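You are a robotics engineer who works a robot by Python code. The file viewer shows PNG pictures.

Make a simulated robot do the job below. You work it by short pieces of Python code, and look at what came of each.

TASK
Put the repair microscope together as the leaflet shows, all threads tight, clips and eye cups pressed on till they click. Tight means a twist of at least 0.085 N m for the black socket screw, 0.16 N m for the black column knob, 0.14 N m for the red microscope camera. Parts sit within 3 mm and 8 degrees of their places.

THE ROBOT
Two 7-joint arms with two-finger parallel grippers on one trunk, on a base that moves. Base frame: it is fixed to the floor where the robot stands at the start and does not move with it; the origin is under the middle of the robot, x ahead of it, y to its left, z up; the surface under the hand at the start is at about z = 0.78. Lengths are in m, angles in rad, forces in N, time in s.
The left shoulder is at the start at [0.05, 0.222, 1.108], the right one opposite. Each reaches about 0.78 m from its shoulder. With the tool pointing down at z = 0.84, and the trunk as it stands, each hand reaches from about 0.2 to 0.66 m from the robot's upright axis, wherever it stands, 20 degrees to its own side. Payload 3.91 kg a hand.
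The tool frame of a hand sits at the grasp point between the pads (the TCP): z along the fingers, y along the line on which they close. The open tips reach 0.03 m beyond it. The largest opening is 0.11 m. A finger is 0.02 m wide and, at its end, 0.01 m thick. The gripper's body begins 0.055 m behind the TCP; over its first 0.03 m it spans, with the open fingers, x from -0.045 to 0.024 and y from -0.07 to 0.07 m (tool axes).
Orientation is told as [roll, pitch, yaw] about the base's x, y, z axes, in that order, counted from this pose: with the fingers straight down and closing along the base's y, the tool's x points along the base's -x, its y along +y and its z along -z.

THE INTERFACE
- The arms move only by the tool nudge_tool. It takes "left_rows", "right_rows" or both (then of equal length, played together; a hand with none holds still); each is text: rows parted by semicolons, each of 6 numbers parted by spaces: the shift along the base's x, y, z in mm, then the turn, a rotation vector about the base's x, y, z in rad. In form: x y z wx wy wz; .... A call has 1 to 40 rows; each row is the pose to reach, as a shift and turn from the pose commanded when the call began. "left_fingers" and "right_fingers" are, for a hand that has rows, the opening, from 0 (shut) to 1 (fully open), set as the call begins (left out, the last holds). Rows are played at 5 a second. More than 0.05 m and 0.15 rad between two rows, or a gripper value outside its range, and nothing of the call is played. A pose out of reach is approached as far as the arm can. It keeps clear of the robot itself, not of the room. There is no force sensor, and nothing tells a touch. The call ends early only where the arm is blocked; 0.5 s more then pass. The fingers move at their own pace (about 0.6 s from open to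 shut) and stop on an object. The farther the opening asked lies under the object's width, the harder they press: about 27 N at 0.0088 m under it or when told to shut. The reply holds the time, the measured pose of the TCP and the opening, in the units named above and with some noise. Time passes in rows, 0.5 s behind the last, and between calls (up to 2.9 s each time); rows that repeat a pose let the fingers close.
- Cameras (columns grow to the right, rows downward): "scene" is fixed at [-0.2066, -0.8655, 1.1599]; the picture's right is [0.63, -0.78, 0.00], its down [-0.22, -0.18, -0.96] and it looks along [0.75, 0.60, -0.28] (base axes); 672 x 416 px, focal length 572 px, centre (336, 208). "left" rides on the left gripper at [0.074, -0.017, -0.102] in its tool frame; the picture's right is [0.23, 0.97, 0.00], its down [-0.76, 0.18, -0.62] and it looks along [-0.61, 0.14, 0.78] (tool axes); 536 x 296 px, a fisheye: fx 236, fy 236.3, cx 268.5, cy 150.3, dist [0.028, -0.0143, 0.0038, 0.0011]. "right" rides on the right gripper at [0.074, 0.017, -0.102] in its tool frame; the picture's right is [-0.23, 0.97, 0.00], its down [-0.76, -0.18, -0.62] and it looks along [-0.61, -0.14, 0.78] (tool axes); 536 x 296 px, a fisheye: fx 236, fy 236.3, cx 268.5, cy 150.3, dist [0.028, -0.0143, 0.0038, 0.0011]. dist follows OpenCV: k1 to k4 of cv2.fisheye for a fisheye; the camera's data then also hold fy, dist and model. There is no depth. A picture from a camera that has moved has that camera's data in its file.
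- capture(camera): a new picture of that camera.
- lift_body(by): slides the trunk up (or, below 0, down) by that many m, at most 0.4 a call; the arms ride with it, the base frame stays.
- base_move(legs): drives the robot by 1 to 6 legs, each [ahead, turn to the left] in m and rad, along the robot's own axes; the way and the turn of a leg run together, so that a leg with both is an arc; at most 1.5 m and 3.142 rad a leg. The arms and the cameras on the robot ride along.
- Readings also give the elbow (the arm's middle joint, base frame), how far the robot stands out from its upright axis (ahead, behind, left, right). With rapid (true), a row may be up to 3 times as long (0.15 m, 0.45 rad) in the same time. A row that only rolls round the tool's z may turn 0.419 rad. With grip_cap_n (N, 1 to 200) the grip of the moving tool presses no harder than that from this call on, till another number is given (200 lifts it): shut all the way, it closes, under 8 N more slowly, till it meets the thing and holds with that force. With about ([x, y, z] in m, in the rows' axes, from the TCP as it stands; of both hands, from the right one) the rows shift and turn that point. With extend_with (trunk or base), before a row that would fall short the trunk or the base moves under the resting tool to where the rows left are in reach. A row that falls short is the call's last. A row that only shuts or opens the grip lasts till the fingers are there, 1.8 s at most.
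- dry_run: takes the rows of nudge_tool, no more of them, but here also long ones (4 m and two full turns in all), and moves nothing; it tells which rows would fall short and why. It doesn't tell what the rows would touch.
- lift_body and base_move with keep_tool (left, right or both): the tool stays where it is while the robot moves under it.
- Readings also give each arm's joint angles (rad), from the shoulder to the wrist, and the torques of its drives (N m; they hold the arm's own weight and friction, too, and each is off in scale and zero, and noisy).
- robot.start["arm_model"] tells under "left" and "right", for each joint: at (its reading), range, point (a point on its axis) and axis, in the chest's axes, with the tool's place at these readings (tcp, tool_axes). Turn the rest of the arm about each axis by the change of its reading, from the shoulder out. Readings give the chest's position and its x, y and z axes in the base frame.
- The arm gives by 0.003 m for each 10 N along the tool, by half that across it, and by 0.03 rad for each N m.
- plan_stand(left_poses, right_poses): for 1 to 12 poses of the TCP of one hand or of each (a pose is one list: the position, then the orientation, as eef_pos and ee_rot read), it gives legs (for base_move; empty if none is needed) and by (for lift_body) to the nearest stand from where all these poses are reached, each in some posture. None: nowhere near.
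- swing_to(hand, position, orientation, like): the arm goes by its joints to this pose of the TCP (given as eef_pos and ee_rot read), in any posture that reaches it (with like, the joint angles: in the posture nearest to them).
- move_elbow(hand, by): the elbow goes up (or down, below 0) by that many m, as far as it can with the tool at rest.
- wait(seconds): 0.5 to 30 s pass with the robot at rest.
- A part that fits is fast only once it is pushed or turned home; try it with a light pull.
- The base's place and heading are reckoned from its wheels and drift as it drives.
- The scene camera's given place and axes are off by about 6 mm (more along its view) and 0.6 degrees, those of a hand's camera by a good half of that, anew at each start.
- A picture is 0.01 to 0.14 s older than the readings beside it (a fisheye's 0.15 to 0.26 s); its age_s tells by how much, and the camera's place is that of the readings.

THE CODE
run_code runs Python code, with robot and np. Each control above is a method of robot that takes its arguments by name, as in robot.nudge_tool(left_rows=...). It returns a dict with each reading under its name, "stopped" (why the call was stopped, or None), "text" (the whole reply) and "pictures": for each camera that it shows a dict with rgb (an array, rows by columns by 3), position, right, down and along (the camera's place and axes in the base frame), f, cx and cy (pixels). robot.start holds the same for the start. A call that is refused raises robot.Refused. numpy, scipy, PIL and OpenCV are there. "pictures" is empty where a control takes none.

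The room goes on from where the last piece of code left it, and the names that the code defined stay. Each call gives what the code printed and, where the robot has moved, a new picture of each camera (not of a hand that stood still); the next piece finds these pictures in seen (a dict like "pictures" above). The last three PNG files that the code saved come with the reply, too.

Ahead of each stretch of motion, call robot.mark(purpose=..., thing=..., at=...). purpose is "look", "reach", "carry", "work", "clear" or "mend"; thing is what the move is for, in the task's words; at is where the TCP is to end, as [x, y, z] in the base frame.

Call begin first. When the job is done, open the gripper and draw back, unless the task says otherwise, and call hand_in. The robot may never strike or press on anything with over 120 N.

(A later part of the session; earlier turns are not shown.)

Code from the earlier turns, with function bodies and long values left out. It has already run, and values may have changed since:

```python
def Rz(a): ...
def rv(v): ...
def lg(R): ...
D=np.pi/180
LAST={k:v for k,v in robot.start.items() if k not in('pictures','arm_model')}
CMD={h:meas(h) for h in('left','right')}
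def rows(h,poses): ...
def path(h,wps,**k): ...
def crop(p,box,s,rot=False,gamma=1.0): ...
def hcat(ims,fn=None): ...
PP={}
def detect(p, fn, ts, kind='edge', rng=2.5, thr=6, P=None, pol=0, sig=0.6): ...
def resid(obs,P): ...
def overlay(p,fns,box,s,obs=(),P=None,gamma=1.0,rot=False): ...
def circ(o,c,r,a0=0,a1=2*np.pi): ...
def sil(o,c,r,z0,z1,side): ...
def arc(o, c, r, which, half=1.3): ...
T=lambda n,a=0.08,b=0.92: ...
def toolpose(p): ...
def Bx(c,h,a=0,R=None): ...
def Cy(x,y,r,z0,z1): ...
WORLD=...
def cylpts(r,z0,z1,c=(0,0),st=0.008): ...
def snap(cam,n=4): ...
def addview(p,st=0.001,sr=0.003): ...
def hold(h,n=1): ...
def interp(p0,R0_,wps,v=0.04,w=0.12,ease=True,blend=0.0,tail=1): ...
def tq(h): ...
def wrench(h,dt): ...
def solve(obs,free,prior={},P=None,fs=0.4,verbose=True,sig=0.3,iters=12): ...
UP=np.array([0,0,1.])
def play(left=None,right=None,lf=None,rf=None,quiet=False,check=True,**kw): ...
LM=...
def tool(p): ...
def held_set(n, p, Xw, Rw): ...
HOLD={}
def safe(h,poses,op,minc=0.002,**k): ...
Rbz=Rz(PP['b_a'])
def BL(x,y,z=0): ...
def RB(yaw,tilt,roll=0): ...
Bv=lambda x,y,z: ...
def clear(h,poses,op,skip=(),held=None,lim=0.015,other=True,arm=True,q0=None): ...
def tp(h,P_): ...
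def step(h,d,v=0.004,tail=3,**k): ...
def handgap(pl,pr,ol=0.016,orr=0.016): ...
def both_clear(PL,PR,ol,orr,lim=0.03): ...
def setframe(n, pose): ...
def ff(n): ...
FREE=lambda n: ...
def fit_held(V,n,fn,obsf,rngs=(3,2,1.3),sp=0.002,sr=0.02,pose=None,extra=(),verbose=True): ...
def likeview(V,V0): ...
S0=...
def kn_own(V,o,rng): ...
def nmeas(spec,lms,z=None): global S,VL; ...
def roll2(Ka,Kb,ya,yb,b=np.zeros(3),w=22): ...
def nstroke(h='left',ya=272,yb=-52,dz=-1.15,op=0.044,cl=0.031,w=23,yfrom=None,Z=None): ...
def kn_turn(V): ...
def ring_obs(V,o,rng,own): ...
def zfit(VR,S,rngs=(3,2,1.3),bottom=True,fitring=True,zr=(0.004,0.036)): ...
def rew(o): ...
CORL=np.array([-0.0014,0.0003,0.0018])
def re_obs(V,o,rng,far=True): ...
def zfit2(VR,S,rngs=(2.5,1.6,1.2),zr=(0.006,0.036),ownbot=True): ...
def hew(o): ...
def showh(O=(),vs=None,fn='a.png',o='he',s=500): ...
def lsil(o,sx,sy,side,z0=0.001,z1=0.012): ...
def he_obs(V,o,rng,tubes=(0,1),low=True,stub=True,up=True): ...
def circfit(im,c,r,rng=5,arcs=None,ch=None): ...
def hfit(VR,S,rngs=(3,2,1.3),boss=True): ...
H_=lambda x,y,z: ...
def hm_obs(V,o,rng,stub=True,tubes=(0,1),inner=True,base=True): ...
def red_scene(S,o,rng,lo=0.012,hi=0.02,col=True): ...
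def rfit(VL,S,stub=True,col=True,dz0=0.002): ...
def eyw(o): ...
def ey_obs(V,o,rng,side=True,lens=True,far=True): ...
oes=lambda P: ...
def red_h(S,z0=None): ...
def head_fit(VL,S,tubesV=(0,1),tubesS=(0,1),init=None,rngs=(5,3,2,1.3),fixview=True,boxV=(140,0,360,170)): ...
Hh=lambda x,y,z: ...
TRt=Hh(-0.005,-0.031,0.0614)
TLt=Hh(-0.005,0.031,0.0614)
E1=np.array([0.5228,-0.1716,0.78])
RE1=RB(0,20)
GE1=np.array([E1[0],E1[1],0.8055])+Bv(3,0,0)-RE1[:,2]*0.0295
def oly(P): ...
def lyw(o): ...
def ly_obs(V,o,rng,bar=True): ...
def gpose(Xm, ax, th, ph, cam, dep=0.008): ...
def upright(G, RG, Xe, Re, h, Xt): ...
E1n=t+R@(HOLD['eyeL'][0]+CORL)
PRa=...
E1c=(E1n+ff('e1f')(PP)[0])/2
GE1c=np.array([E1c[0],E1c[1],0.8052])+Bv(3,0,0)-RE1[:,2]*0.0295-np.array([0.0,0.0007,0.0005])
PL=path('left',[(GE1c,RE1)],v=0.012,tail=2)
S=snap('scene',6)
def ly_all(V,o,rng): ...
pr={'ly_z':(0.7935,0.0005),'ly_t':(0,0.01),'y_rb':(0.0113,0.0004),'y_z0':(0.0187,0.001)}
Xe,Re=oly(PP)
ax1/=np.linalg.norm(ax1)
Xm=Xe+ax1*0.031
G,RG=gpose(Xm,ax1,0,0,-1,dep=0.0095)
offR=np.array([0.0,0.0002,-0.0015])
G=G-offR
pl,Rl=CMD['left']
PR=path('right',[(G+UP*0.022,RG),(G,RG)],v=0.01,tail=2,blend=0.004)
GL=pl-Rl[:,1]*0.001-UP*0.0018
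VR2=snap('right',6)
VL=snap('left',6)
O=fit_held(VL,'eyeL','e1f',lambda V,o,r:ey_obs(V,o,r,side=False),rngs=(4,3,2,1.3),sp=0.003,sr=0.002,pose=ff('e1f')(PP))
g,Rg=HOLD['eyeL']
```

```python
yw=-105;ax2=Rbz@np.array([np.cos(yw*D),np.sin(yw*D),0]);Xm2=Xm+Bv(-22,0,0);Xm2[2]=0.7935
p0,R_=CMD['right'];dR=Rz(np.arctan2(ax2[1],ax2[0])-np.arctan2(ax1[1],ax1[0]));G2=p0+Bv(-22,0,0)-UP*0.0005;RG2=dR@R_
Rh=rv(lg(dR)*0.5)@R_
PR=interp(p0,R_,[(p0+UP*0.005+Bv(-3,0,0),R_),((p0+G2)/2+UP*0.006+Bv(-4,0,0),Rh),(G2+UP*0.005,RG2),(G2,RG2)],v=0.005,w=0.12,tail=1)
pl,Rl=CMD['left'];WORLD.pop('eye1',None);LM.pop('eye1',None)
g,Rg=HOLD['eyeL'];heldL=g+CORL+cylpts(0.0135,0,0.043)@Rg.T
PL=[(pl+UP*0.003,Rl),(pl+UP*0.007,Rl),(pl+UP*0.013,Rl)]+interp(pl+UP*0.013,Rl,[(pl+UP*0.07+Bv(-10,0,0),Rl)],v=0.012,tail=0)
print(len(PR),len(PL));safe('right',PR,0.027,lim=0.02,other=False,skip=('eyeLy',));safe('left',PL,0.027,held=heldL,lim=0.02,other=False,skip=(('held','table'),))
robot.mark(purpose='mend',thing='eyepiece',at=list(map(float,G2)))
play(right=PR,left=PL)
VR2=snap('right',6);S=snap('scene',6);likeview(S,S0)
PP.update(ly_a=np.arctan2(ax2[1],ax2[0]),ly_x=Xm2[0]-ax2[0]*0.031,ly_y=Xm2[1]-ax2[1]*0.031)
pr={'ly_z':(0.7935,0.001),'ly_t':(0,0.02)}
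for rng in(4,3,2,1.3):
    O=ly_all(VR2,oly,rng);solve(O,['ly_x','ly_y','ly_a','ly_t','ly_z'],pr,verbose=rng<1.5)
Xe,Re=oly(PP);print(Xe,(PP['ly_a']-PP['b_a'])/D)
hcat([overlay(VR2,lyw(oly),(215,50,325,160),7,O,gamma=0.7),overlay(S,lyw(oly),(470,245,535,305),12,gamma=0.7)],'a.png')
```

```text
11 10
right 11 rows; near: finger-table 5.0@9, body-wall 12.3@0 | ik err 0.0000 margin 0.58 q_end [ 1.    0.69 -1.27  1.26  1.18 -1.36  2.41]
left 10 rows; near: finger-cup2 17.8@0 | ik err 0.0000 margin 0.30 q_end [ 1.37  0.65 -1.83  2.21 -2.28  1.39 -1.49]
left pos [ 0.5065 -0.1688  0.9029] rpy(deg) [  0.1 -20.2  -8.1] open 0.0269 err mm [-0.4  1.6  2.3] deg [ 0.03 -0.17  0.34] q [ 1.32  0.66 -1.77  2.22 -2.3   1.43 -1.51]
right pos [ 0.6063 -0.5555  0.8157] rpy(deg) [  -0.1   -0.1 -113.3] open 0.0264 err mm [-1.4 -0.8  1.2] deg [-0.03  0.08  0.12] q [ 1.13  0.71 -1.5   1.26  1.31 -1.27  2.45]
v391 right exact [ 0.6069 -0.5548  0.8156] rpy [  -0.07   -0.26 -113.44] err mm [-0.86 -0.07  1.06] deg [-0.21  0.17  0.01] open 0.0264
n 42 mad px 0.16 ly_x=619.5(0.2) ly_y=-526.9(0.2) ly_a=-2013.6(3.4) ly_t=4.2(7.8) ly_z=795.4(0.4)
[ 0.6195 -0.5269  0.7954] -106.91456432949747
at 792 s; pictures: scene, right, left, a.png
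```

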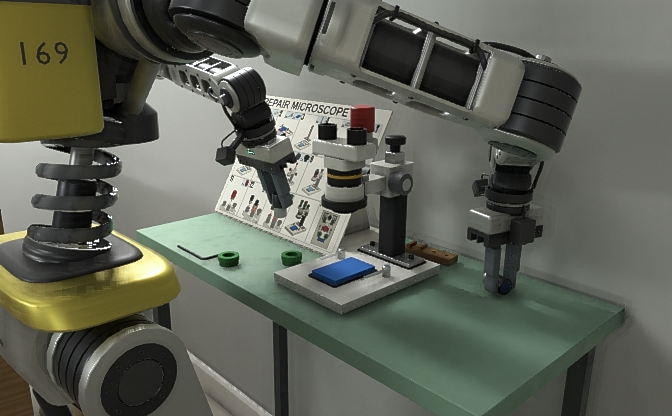

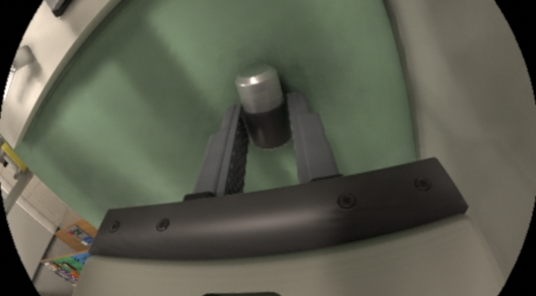

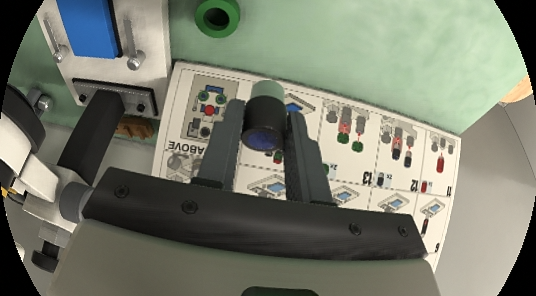

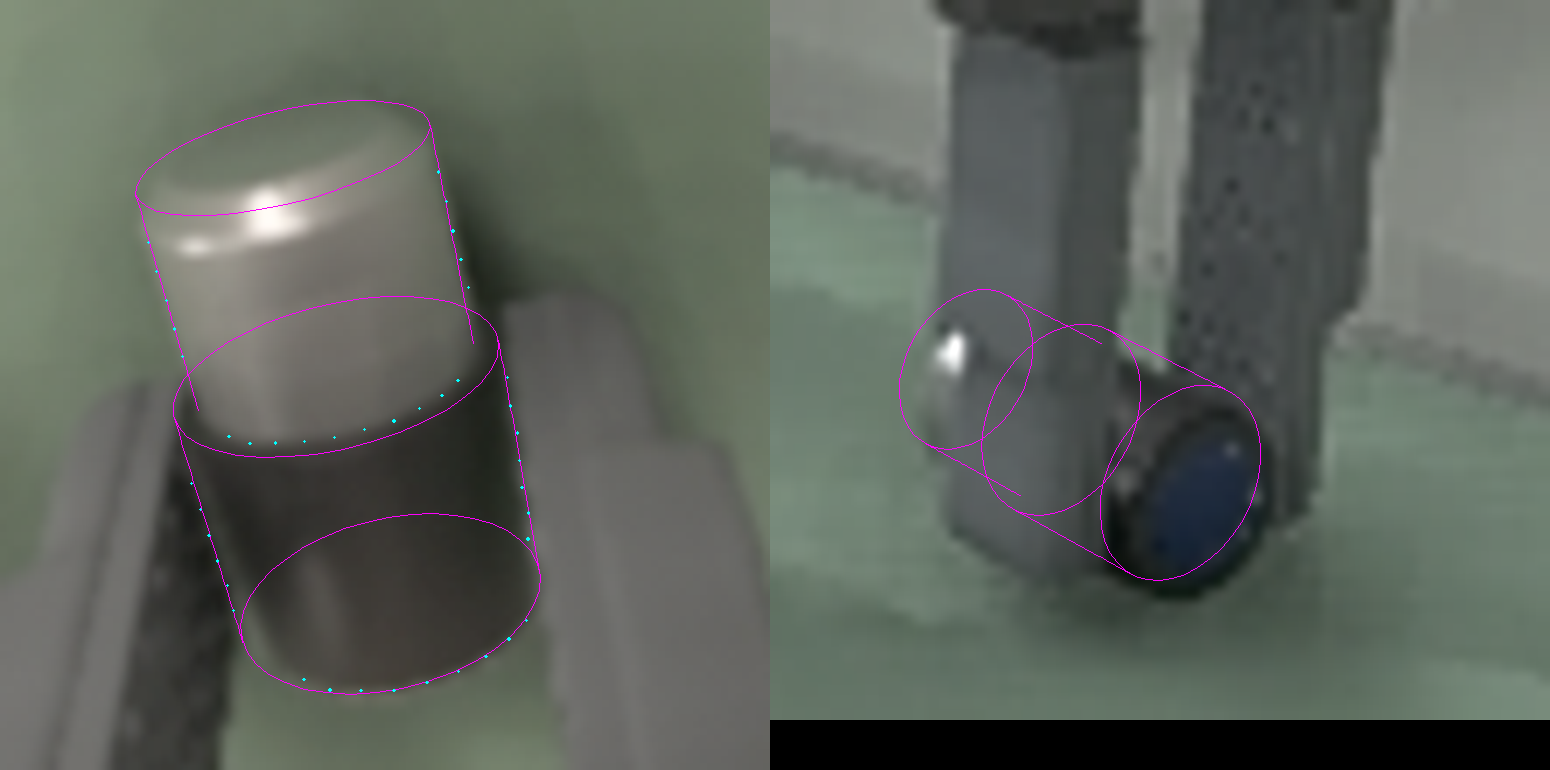

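```python
pr={'ly_z':(0.7937,0.0002),'ly_t':(0,0.005)}
for rng in(2,1.3):
    O=ly_all(VR2,oly,rng);solve(O,['ly_x','ly_y','ly_a','ly_t','ly_z'],pr,verbose=rng<1.5)
Xe,Re=oly(PP);t,R=tool(VR2);print('mid in tool',(Xe+Re[:,2]*0.031-t)@R*1000)
p0,R_=CMD['right'];offR=np.array([-0.0008,0.0,0.0]);tt=p0+offR
Xe2=tt-ax2*(0.031+((Xe+Re[:,2]*0.031-t)@R)[0]*0+(((Xe+Re[:,2]*0.031-t)@ax2)*-1));Xe2[2]=0.7935;print(Xe,Xe2)
def swing(th):
    Rr=gpose(Xe2,ax2,th,0,-1)[1];ze=0.031-0.0055*th/60;tip=Xe2+ax2*ze;tip[2]=0.78+max(0.0052,0.0033+0.010*np.sin(th*D));return tip-Rr[:,2]*0.0295-offR,Rr
PR=[(p0,R_)]*2+[swing(th) for th in(3,9,16,23,30,37,44,51,56,59,60,60)]
WORLD.pop('eyeLy',None)
pl,Rl=CMD['left'];gL=HOLD['eyeL'][0]+CORL;offL=np.array([-0.0003,0.0018,0.0015])
hl=TLt+UP*0.009-RE1@gL-offL
PL=interp(pl,Rl,[(np.array([0.475,-0.20,1.06]),Rl),(hl+Bv(0,30,14),RE1),(hl,RE1)],v=0.03,blend=0.025,tail=2)
print(len(PL),len(PR));clear('right',[(p+offR,R) for p,R in PR],0.034,lim=0.02,other=False);safe('left',[(p+offL,R) for p,R in PL],0.027,held=heldL,lim=0.025,other=False)
print(robot.dry_run(right_rows=rows('right',PR),left_rows=rows('left',(PL+[PL[-1]]*20)[:len(PR)]))['text'])
```

```text
n 42 mad px 0.36 ly_x=619.0(0.1) ly_y=-527.5(0.1) ly_a=-2013.1(3.5) ly_t=7.4(3.9) ly_z=794.0(0.2)
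mid in tool [-1.0497 -0.7184 21.3074]
[ 0.619  -0.5275  0.794 ] [ 0.6188 -0.5273  0.7935]
14 14
right 14 rows; near: finger-table 3.3@4, body-table 17.7@12 | ik err 0.0000 margin 0.56 q_end [ 0.51  0.68 -0.5   0.9   1.95 -1.26  1.4 ]
left 14 rows; near: held-headM 8.9@11, finger-redM 16.6@11, held-redM 22.8@11 | ik err 0.0000 margin 0.17 q_end [ 2.07  0.12 -1.7   1.99 -1.49  1.39 -1.32]
every row is in reach
at 792 s; pictures: scene
```

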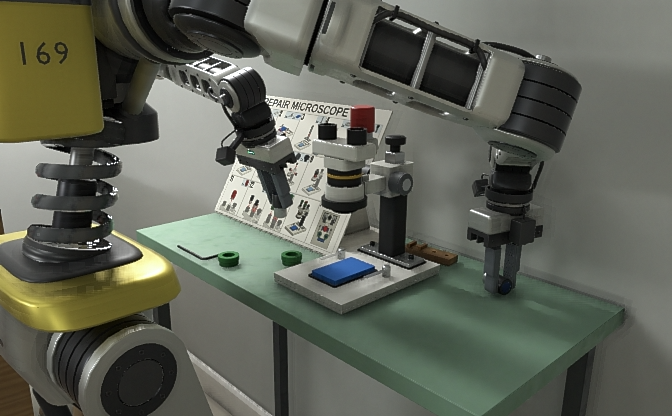

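```python
robot.mark(purpose='carry',thing='eyepiece',at=list(map(float,hl)))
play(right=PR,left=PL,rf=0.035/0.11,check=False)
VR2=snap('right',6);VL=snap('left',6);S=snap('scene',6);likeview(S,S0)
hcat([overlay(VR2,lyw(oly),(215,50,325,160),6,gamma=0.7),crop(VL,(190,20,350,180),4.2,gamma=0.8),crop(S,(300,70,390,170),6.5)],'a.png')
```

```text
left pos [ 0.467  -0.3125  1.0962] rpy(deg) [  0.1 -20.2  -8.1] open 0.0267 err mm [0.1 1.5 2.2] deg [ 0.03 -0.17  0.34] q [ 1.77  0.12 -1.46  1.99 -1.67  1.7  -1.32]
right pos [ 0.5998 -0.5746  0.8067] rpy(deg) [  -0.4   60.1 -113.7] open 0.0347 err mm [ 0.5 -0.5 -0. ] deg [0.17 0.14 0.07] q [ 0.65  0.8  -0.94  0.89  2.32 -1.13  1.31]
v393 right exact [ 0.5997 -0.5723  0.8074] rpy [  -0.61   60.03 -114.01] err mm [0.41 1.86 0.66] deg [ 0.15  0.27 -0.03] open 0.0347
v394 left exact [ 0.4673 -0.311   1.096 ] rpy [  0.1  -20.01  -8.21] err mm [0.43 3.07 1.99] deg [ 0.09 -0.03  0.28] open 0.0267
at 795 s; pictures: scene, right, left, a.png
```

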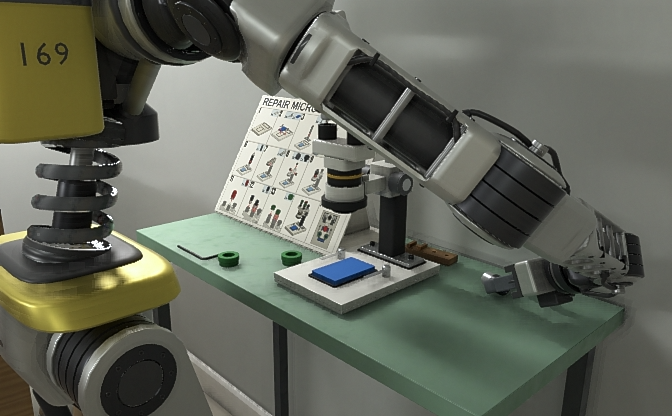

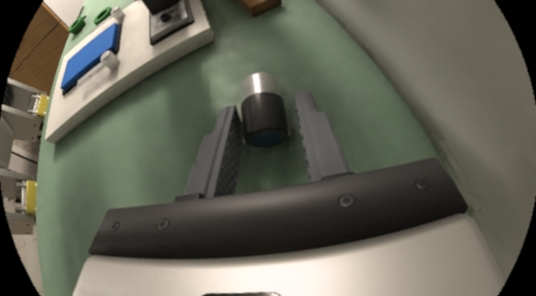

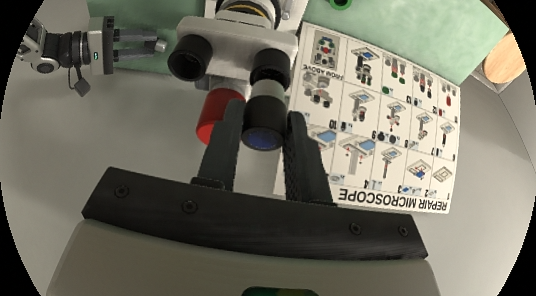

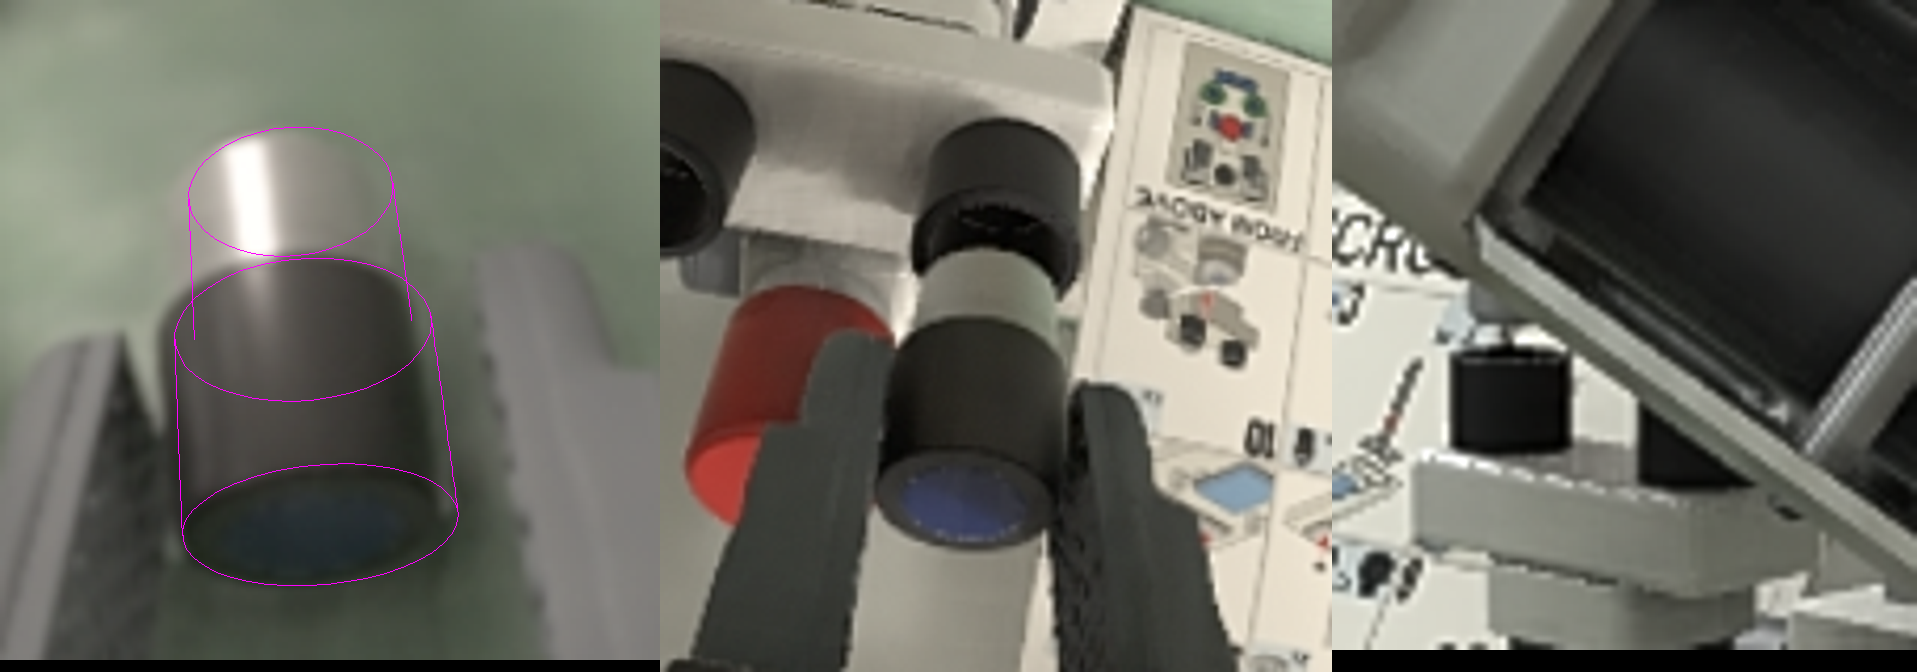

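```python
VLt1=VL
def ly_all2(V,o,rng,side=True):
    return [detect(V,sil(o,(0,0,0),'y_rb',0.003,0.012,s),T(5),'edge',rng,2) for s in(1,-1)]+([detect(V,sil(o,(0,0,0),'y_r','y_z0+0.002','y_zs-0.002',s),T(7),'edge',rng,2) for s in(1,-1)] if side else [])+[detect(V,arc(o,(0,0,'y_z0'),'y_r','near',1.2),T(12),'edge',rng,4),detect(V,arc(o,(0,0,'y_zs'),'y_r','far',1.1),T(10),'edge',rng,1.5)]
pr={'ly_z':(0.7937,0.0005),'ly_t':(0,0.01),'ly_a':(PP['ly_a'],0.03)};PP['ly_x']-=0.0012
for rng in(3,2,1.3):
    O=ly_all2(VR2,oly,rng);solve(O,['ly_x','ly_y','ly_a','ly_t','ly_z'],pr,verbose=rng<1.5)
Xe,Re=oly(PP);t,R=tool(VR2);gm=(Xe+Re[:,2]*0.0287-t)@R;print('crossing in tool',gm*1000,'axis',Re[:,2]@R)
im=overlay(VR2,lyw(oly),(225,60,305,155),7,O,gamma=0.7)
p0,R_=CMD['right'];G=p0+R_[:,1]*(gm[1]-0.0002)*0.8
robot.mark(purpose='mend',thing='eyepiece',at=list(map(float,G)))
play(right=[(G,R_)]*4,rf=0.0,grip_cap_n=200)
VR2=snap('right',6)
for rng in(3,2,1.3):
    O=ly_all2(VR2,oly,rng,side=False);solve(O,['ly_x','ly_y','ly_a','ly_t','ly_z'],pr,verbose=rng<1.5)
Xe,Re=oly(PP);t,R=tool(VR2);gm=(Xe+Re[:,2]*0.0287-t)@R;print('crossing in tool',gm*1000,'axis',Re[:,2]@R)
hcat([im,overlay(VR2,lyw(oly),(225,60,305,155),7,O,gamma=0.7)],'a.png');VRl4=VR2
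```

```text
n 37 mad px 0.38 ly_x=617.1(0.3) ly_y=-526.2(0.2) ly_a=-1983.2(10.2) ly_t=18.9(7.1) ly_z=794.0(0.4)
crossing in tool [-0.8394 -2.4335 24.1698] axis [-0.4831 -0.0027 -0.8756]
right pos [ 0.5977 -0.5735  0.8065] rpy(deg) [  -0.4   60.1 -113.8] open 0.0266 err mm [ 0.3 -0.2 -0.2] deg [ 0.17  0.14 -0.04] q [ 0.65  0.8  -0.93  0.91  2.32 -1.12  1.31]
v396 right exact [ 0.5972 -0.5721  0.8071] rpy [  -0.5    60.05 -113.83] err mm [-0.22  1.22  0.36] deg [0.14 0.21 0.06] open 0.0266
n 28 mad px 0.24 ly_x=616.3(0.1) ly_y=-526.7(0.2) ly_a=-1962.5(6.7) ly_t=18.5(6.9) ly_z=794.7(0.4)
crossing in tool [ 0.0349  0.0368 23.7305] axis [-0.483   0.0166 -0.8754]
at 796 s; pictures: scene, right, a.png
```

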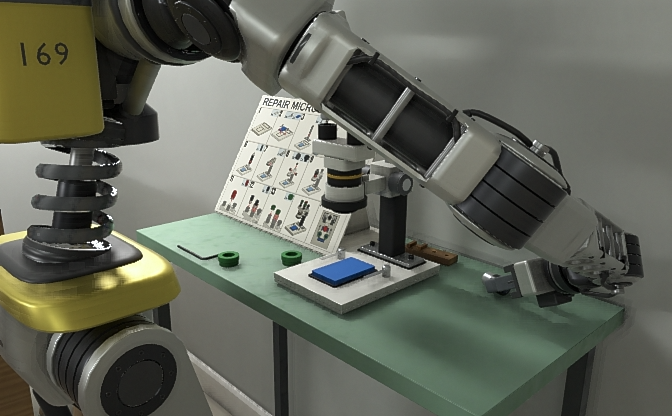

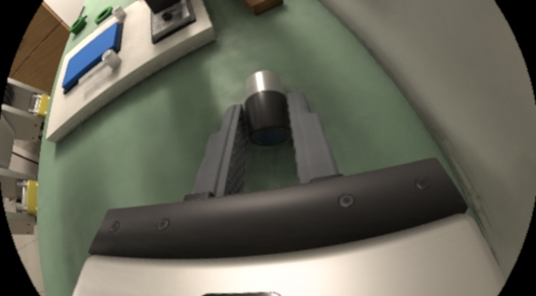

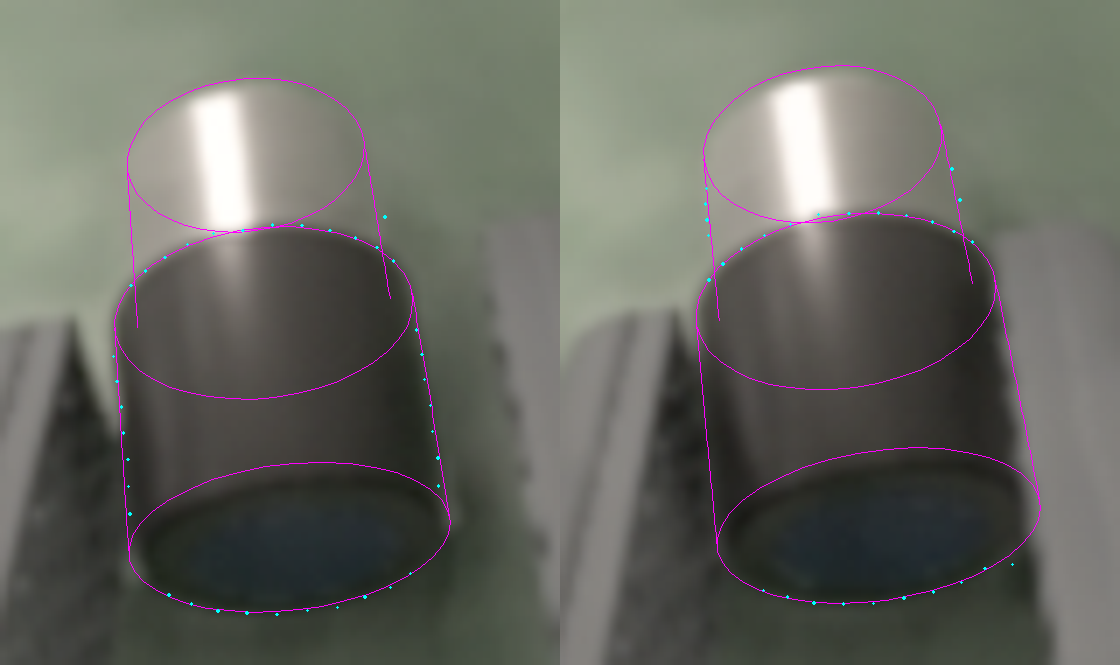

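```python
a_=np.array([-0.492,0.0,-0.8706]);a_/=np.linalg.norm(a_);y_=np.array([0,1.,0]);Rg=np.stack([np.cross(y_,a_),y_,a_],1);HOLD['eyeR']=(np.array([0,0.0001,0.0242])-a_*0.0287,Rg)
g,Rg=HOLD['eyeR'];heldE=g+cylpts(0.0135,0,0.043)@Rg.T
tlR=np.arcsin(0.492)/D;RI=RB(-25,tlR);print(RI@a_)
p0,R_=CMD['right']
P1=[(p0+UP*0.003,R_),(p0+UP*0.007,R_),(p0+UP*0.013,R_),(p0+UP*0.022,R_),(p0+UP*0.032,R_)]
W=TRt+UP*0.018+Bv(10,-105,0)-RI@g
Rm=rv(lg(RI@R_.T)*0.55)@R_
P2=interp(*P1[-1],[(BL(-0.02,-0.19,0.16),Rm),(W,RI)],v=0.03,w=0.13,blend=0.03,tail=2)
safe('right',P1+P2,0.027,held=heldE,lim=0.03,skip=(('held','table'),));both_clear([CMD['left']],P1+P2,0.027,0.027)
print(robot.dry_run(right_rows=rows('right',P1+P2))['text'],len(P2))
robot.mark(purpose='carry',thing='eyepiece',at=list(map(float,W)))
play(right=P1,check=False)
if LAST['right_opening']>0.024:play(right=P2)
VR2=snap('right',6);VL=snap('left',6);S=snap('scene',6);likeview(S,S0)
hcat([crop(VR2,(215,0,450,170),4,gamma=0.7),crop(S,(300,70,420,170),7)],'a.png')
```

```text
[-0.  0.  1.]
right 25 rows; near: finger-table 6.3@0, body-otherhand 16.8@22, body-table 20.7@0, cam-otherhand 27.1@18 | ik err 0.0000 margin 0.02 q_end [ 2.03  0.93 -1.69  2.49  1.46 -1.72  1.98]
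two arms: hands 20@22, Lhand-Rarm 35@24, Rhand-Larm 34@24, arms 32@24
every row is in reach 20
right pos [ 0.595  -0.5732  0.8392] rpy(deg) [  -0.2   60.  -113.8] open 0.0266 err mm [-2.4  0.1  0.5] deg [ 0.04  0.11 -0.14] q [ 0.65  0.89 -0.92  1.06  2.31 -1.09  1.4 ]
right pos [ 0.4494 -0.4728  1.1036] rpy(deg) [  0.1 -29.6 -33.4] open 0.0266 err mm [-0.1  0.9 -0.8] deg [-0.01 -0.1   0.08] q [ 1.68  0.92 -1.34  2.49  1.39 -1.93  1.95]
v397 right exact [ 0.4495 -0.4743  1.103 ] rpy [  0.01 -29.52 -33.27] err mm [ 0.09 -0.61 -1.42] deg [-0.02 -0.04  0.19] open 0.0266
v398 left exact [ 0.4673 -0.3109  1.0961] rpy [  0.12 -20.01  -8.24] err mm [0.43 3.16 2.09] deg [ 0.11 -0.03  0.26] open 0.0267
at 802 s; pictures: scene, right, a.png
```

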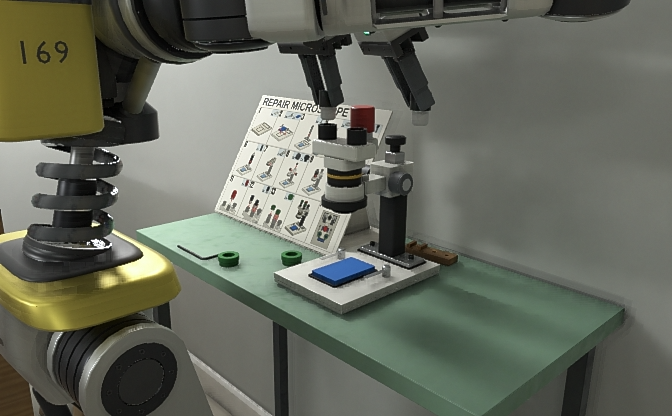

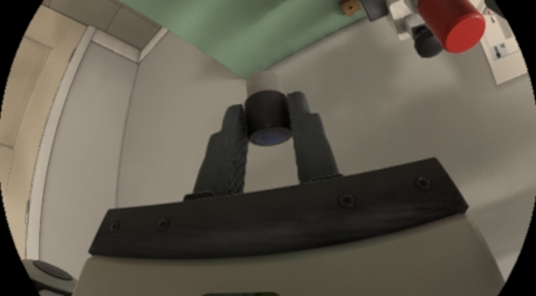

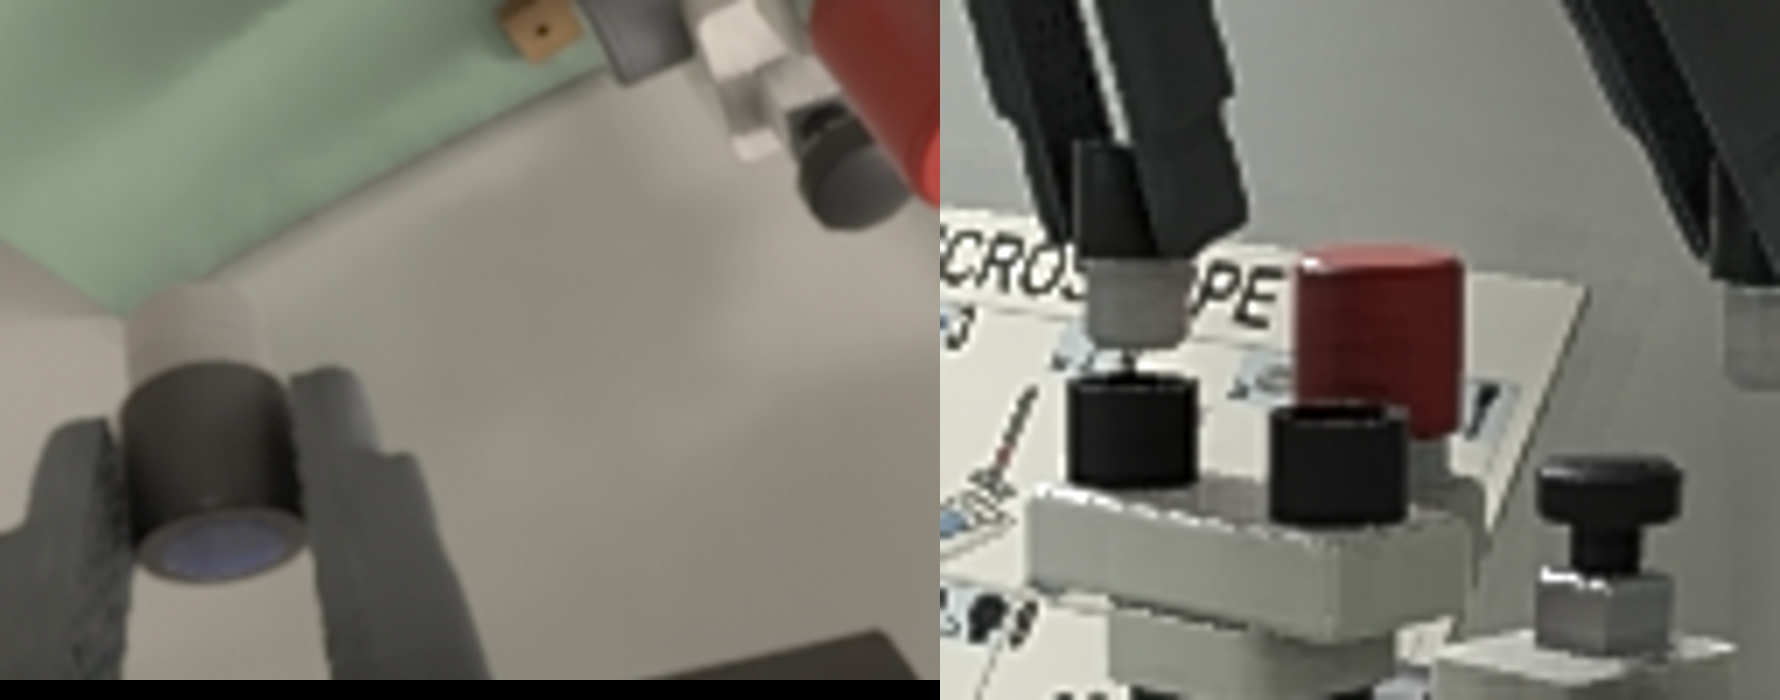

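```python
PP.update(y_rf=0.0107,y_zf=0.0005,b_s=0.,b_e=0.,y_z0=0.019,y_rb=0.0113)
def efit(V,S,n,Xt,bar=True,foot=True,boxS=(310,85,350,145),sides=(1,-1),dz0=0.0,tside=(1,-1),fn='a.png',boxV=(225,35,315,160),tbase=True):
    h=V['cam'];t,R=toolpose(V);c=R@(CORL if h=='left' else np.zeros(3))
    for a,v in zip('xyz',c):PP[V['name']+'_t'+a]=float(v);PP[V['name']+'_r'+a]=0.
    pv={k:(PP[k],v[1]) for k,v in addview(V,0.003,0.002).items()}
    setframe('tb',(Xt,Rbz));ot=ff('tb');oe=ff('ef');hz='h_z1-h_zt';pt={'tb_x':(Xt[0],0.002),'tb_y':(Xt[1],0.002),'tb_z':(Xt[2],0.0005)}
    tV=lambda r:([detect(V,arc(ot,(0,0,hz),'h_ro+b_l','near',1.25),T(14),'edge',r,4)] if tbase else [])+[detect(V,sil(ot,(0,0,0),'h_ro+b_l',-0.018,-0.002,s),T(6),'edge',r,4) for s in(1,-1)]
    tS=lambda r:[detect(S,arc(ot,(0,0,hz),'h_ro+b_s','near',1.1),T(10),'edge',r,5)]+[detect(S,sil(ot,(0,0,0),'h_ro+b_s',-0.018,-0.003,s),T(7),'edge',r,5) for s in tside]
    for r in(2,1.3):OT=tS(r);solve(OT,list(pt),pt,verbose=False,fs=1)
    for r in(6,4,2,1.3):O1=tV(r);solve(O1,list(pv),pv,verbose=False)
    eV=lambda V,o,r:ey_obs(V,o,r,side=False)+([detect(V,sil(o,(0,0,0),'y_rb',0.003,0.011,s),T(4),'edge',r,3) for s in(1,-1)] if bar else [])
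    O=fit_held(V,n,'ef',eV,rngs=(3,2,1.3),sp=0.001,sr=0.004,verbose=False);O1=tV(1.3);PP['ef_z']+=dz0
    own=(oe(PP)[0]-ot(PP)[0])@Rbz*1000
    eS=lambda r:[detect(S,arc(oe,(0,0,'y_z0'),'y_r','near',0.7),T(8),'edge',r,5)]+[detect(S,sil(oe,(0,0,0),'y_rb+b_e',0.004 if foot else 0.012,0.017,s),T(7),'edge',r,3) for s in sides]
    pr={**pv,**pt,**{k:(PP[k],0.004 if k[-1] in'xyz' else 0.006) for k in FREE('ef')},'b_l':(0.0002,0.0002),'b_s':(0,0.0003),'b_e':(0,0.0003)}
    for r in(2,1.5,1.2):
        OS=eS(r);solve(O+O1+OT+OS,list(pr),pr,verbose=('b_',V['name']+'_t','tb') if r<1.3 else False,fs=0.6)
    t_,R_=oe(PP);held_set(n,V,t_,R_);dd=(t_-ot(PP)[0])@Rbz*1000;print('eye-tube',np.round(dd,2),'(own alone',np.round(own,2),') axis',np.round(R_[:,2]@Rbz/D,2)[:2],'in tool',np.round(HOLD[n][0]*1000,2))
    print([round(float(np.median(r)),2) if len(r) else None for r in resid(O+O1+OT+OS,PP)])
    tw=[circ(ot,(0,0,0),'h_ro'),circ(ot,(0,0,0),'h_ri'),arc(ot,(0,0,hz),'h_ro','near',1.5)];ew=sum(eyw(oe).values(),[])
    hcat([overlay(V,tw+ew,boxV,8,O+O1,gamma=0.7),overlay(S,tw+ew,boxS,16,OT+OS)],fn);return dd,t_,R_
dd,t_,R_=efit(VL,S,'eyeL',TLt)
```

```text
eyeL in tool mm [12.87 -0.62 47.41]
n 122 mad px 0.21 v398_tx=1.1(1.1) v398_ty=-1.6(0.9) v398_tz=-1.5(0.3) tb_x=472.4(1.1) tb_y=-313.3(0.9) tb_z=1036.5(0.3) b_l=-0.3(0.1) b_s=-0.2(0.1) b_e=-0.0(0.2)
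eye-tube [ 0.15 -0.3   8.9 ] (own alone [-3.54 -0.7  13.55] ) axis [0.03 0.29] in tool [12.76 -0.68 47.56]
[-0.02, 0.1, -0.21, 0.14, -0.75, 0.02, -0.3, 0.2, -0.01, -0.08, -0.01, -0.05, 0.17, 0.31]
at 802 s; pictures: a.png
```

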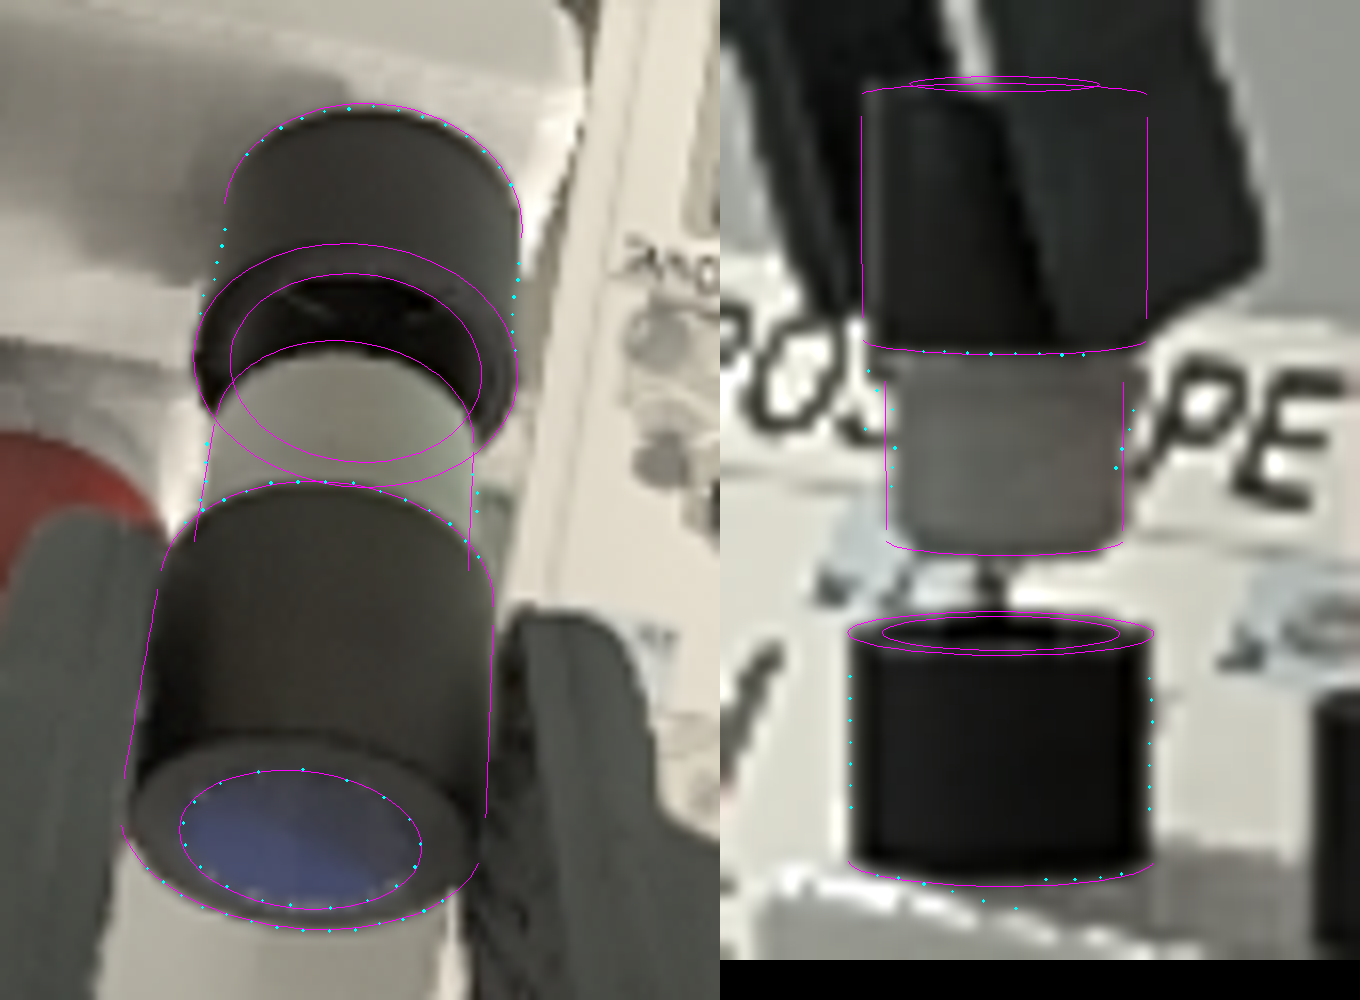

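```python
pl,Rl=CMD['left'];print(handgap((pl-UP*0.03,Rl),CMD['right'],0.04,0.027))
robot.mark(purpose='carry',thing='eyepiece',at=list(map(float,pl-UP*0.028)))
step('left',(-0.5,0.45,-6.5),v=0.003,tail=3)
VL=snap('left',6);S=snap('scene',6);likeview(S,S0)
dd,t_,R_=efit(VL,S,'eyeL',TLt)
```

```text
[(22, 'body', 'body'), (30, 'body', 'cam'), (30, 'cam', 'cam')]
left pos [ 0.4667 -0.3123  1.0897] rpy(deg) [  0.1 -20.1  -8.1] open 0.0267 err mm [0.2 1.2 2.2] deg [ 0.05 -0.06  0.34] q [ 1.76  0.12 -1.48  2.   -1.69  1.69 -1.31]
v400 left exact [ 0.4664 -0.3122  1.0902] rpy [  0.05 -20.12  -8.19] err mm [-0.12  1.3   2.77] deg [ 0.03 -0.13  0.29] open 0.0267
eyeL in tool mm [12.87 -0.65 47.42]
n 125 mad px 0.17 v400_tx=2.3(1.1) v400_ty=-0.2(0.9) v400_tz=-3.0(0.4) tb_x=472.3(1.1) tb_y=-313.4(0.9) tb_z=1036.5(0.3) b_l=-0.4(0.1) b_s=-0.2(0.1) b_e=-0.2(0.1)
eye-tube [ 0.55 -0.23  1.71] (own alone [-0.62 -0.36  3.38] ) axis [0.05 0.46] in tool [12.86 -0.66 47.5 ]
[-0.02, 0.13, -0.23, 0.15, -0.44, 0.04, -0.11, 0.22, -0.03, -0.06, 0.01, -0.01, 0.13, 0.01]
at 803 s; pictures: scene, left, a.png
```

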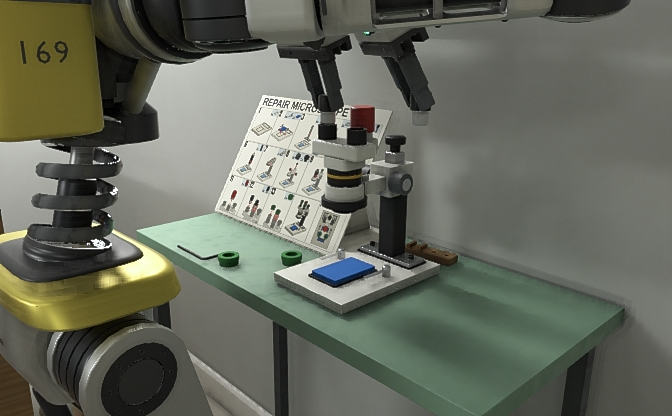

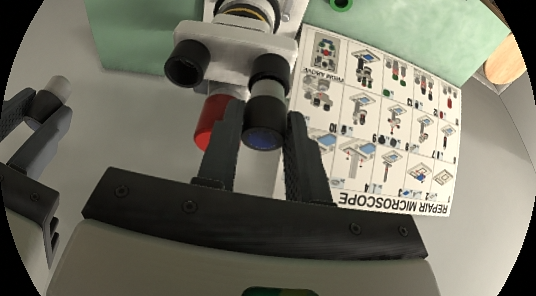

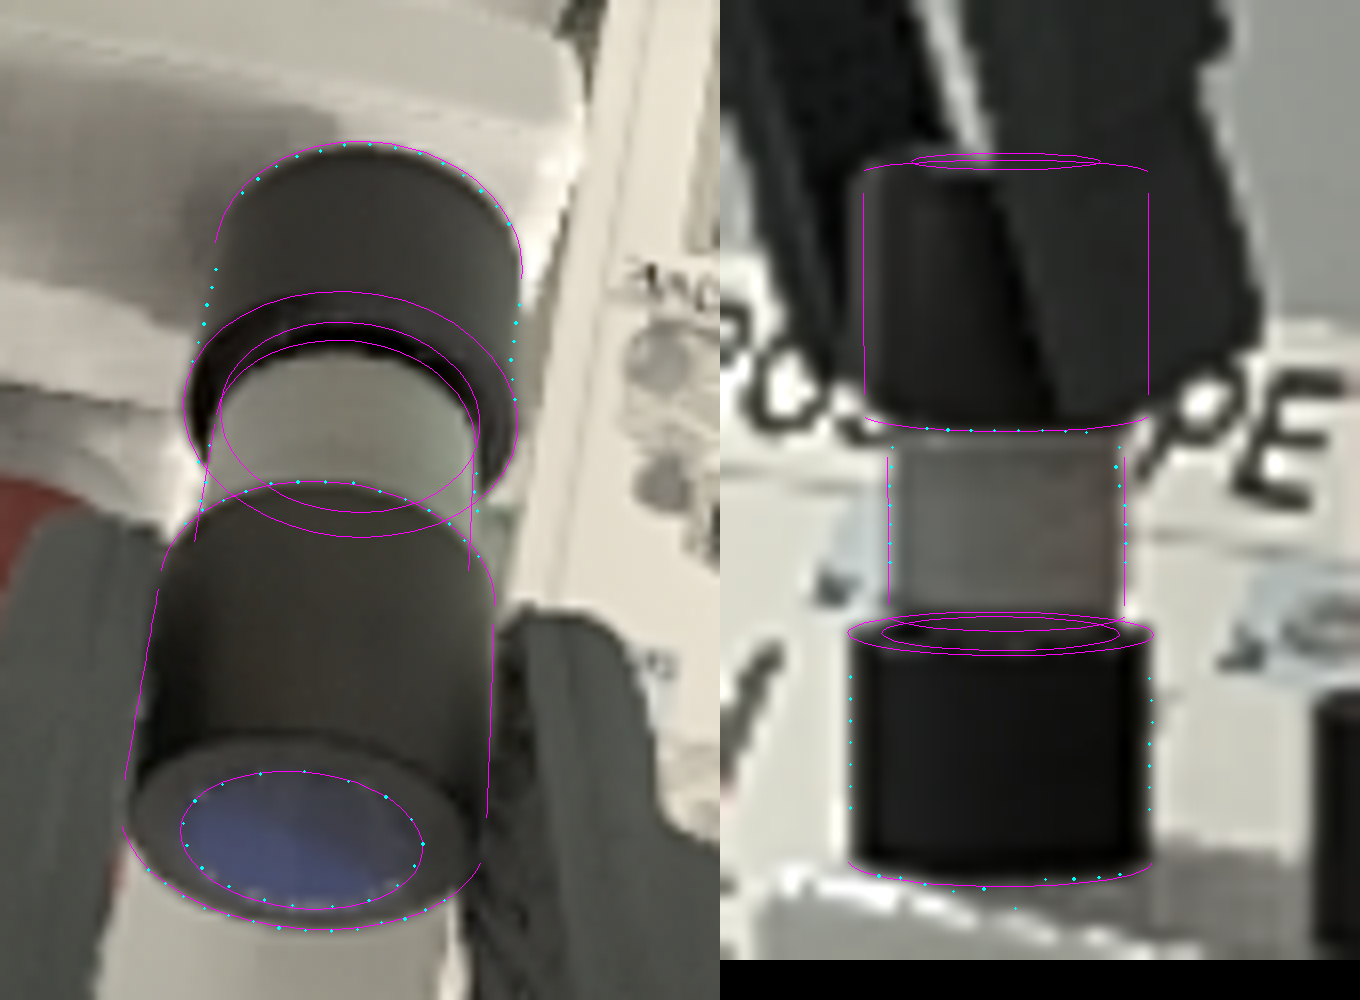

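```python
tql0=tq('left');pl,Rl=CMD['left'];K=pl+Bv(-0.5,0.15,0)
play(left=[(K-UP*0.0003,Rl)]+interp(K-UP*0.0003,Rl,[(K-UP*0.008,Rl)],v=0.0025,tail=1))
F=wrench('left',tq('left')-tql0);print(F)
if F[2]<3:
    step('left',(0,0,-14.2),v=0.004,tail=2);print(wrench('left',tq('left')-tql0))
VL=snap('left',6);S=snap('scene',6);likeview(S,S0)
ot=ff('tb');tw=[circ(ot,(0,0,0),'h_ro'),arc(ot,(0,0,'h_z1-h_zt'),'h_ro','near',1.5)]
hcat([crop(VL,(225,45,315,165),8,gamma=0.6),overlay(S,tw,(310,85,350,145),16,gamma=0.6)],'a.png')
```

```text
left pos [ 0.4655 -0.311   1.0813] rpy(deg) [  0.1 -20.2  -8.2] open 0.0267 err mm [-0.5  2.3  1.8] deg [ 0.03 -0.17  0.28] q [ 1.75  0.12 -1.5   2.01 -1.71  1.68 -1.3 ]
[0.  0.2 1. ]
left pos [ 0.4652 -0.3111  1.0685] rpy(deg) [  0.  -20.3  -8.1] open 0.0267 err mm [-0.8  2.2  3.2] deg [-0.04 -0.28  0.32] q [ 1.73  0.12 -1.53  2.02 -1.74  1.66 -1.29]
[0.2 1.4 5.5]
v402 left exact [ 0.4661 -0.3121  1.0679] rpy [  0.05 -20.34  -8.22] err mm [0.11 1.18 2.66] deg [-0.   -0.34  0.26] open 0.0267
at 807 s; pictures: scene, left, a.png
```

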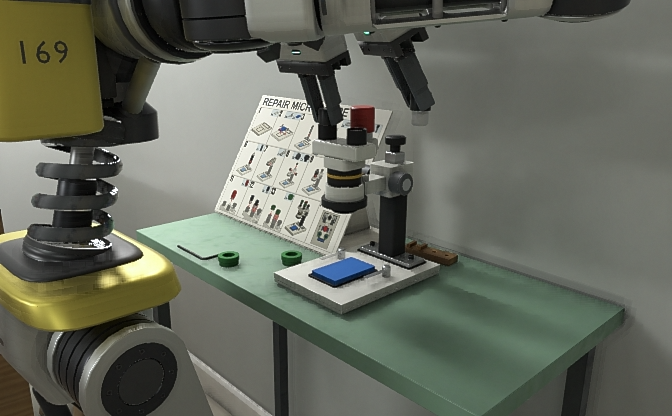

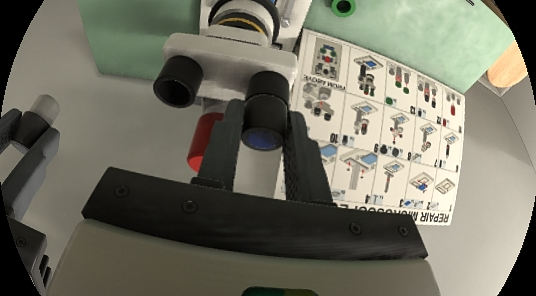

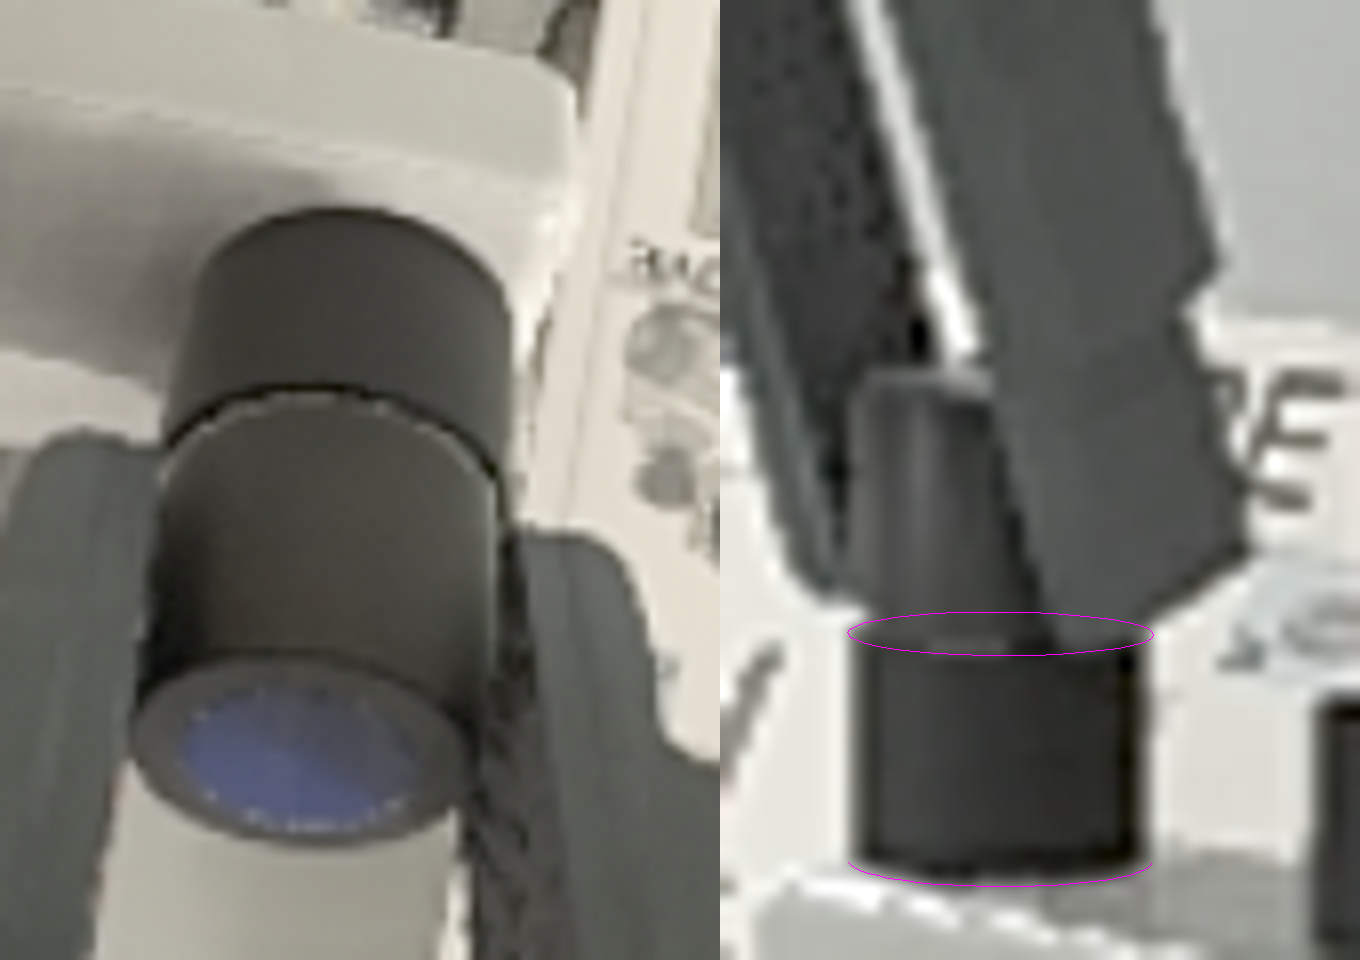

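```python
TL1=ff('tb')(PP)[0].copy();print(TL1,TLt)
WORLD['eyeLM']=[Cy(TLt[0],TLt[1],0.0135,TLt[2],TLt[2]+0.0245)]
pl,Rl=CMD['left'];p0,R_=CMD['right']
U2=np.array([0.4881,-0.2191,0.78]);U1=np.array([0.4146,-0.1367,0.78]);RU=RB(0,20)
gcup=lambda U,R:np.array([U[0],U[1],0.7865])+(R[:,2]-UP*R[2,2])/np.sin(20*D)*0.002-R[:,2]*0.0295
GU=gcup(U2,RU)
PL=[(pl+UP*0.001,Rl)]*2+interp(pl+UP*0.001,Rl,[(pl+UP*0.036+Bv(-6,0,0),Rl),(pl+Bv(-15,110,25),Rl),(GU-RU[:,2]*0.13+Bv(0,15,0),RU),(GU-RU[:,2]*0.04,RU)],v=0.03,blend=0.02,tail=1)
g,Rg=HOLD['eyeR'];offR=np.array([0.0,0.0003,-0.0010]);hp=TRt+UP*0.008-RI@g-offR
PR=[(p0,R_)]*8+interp(p0,R_,[(hp+Bv(0,-15,8),RI),(hp,RI)],v=0.018,blend=0.01,tail=2)
print(len(PL),len(PR));safe('left',[(p+offL,R) for p,R in PL],0.04,lim=0.025,other=False);safe('right',PR,0.027,held=heldE,lim=0.025,other=False);both_clear(PL,PR,0.04,0.027)
clear('left',[(GU,RU)],0.05,lim=0.03,other=False)
print(robot.dry_run(right_rows=rows('right',(PR+[PR[-1]]*20)[:max(len(PL),len(PR))]),left_rows=rows('left',(PL+[PL[-1]]*20)[:max(len(PL),len(PR))]))['text'])
```

```text
[ 0.4723 -0.3134  1.0365] [ 0.4727 -0.3133  1.0366]
18 18
left 18 rows; near: finger-headM 4.8@0, finger-eyeLM 5.7@0, finger-redM 15.1@0 | ik err 0.0000 margin 0.09 q_end [ 1.36  0.4  -2.02  2.14 -2.39  1.36 -1.22]
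right 18 rows; near: held-headM 8.9@15, finger-redM 15.3@15, held-redM 23.2@15 | ik err 0.0000 margin 0.02 q_end [ 2.17  0.43 -1.83  2.34  1.59 -1.56  2.31]
two arms: hands 21@2, Lhand-Rarm 35@1, Rhand-Larm 35@2, arms 32@2
left 1 rows; near: finger-table 3.1@0, finger-cup2 6.2@0, finger-base 12.3@0 | ik err 0.0000 margin 0.41 q_end [ 1.28  0.38 -2.05  2.01 -2.45  1.28 -1.25]
every row is in reach
at 807 s; pictures: scene
```

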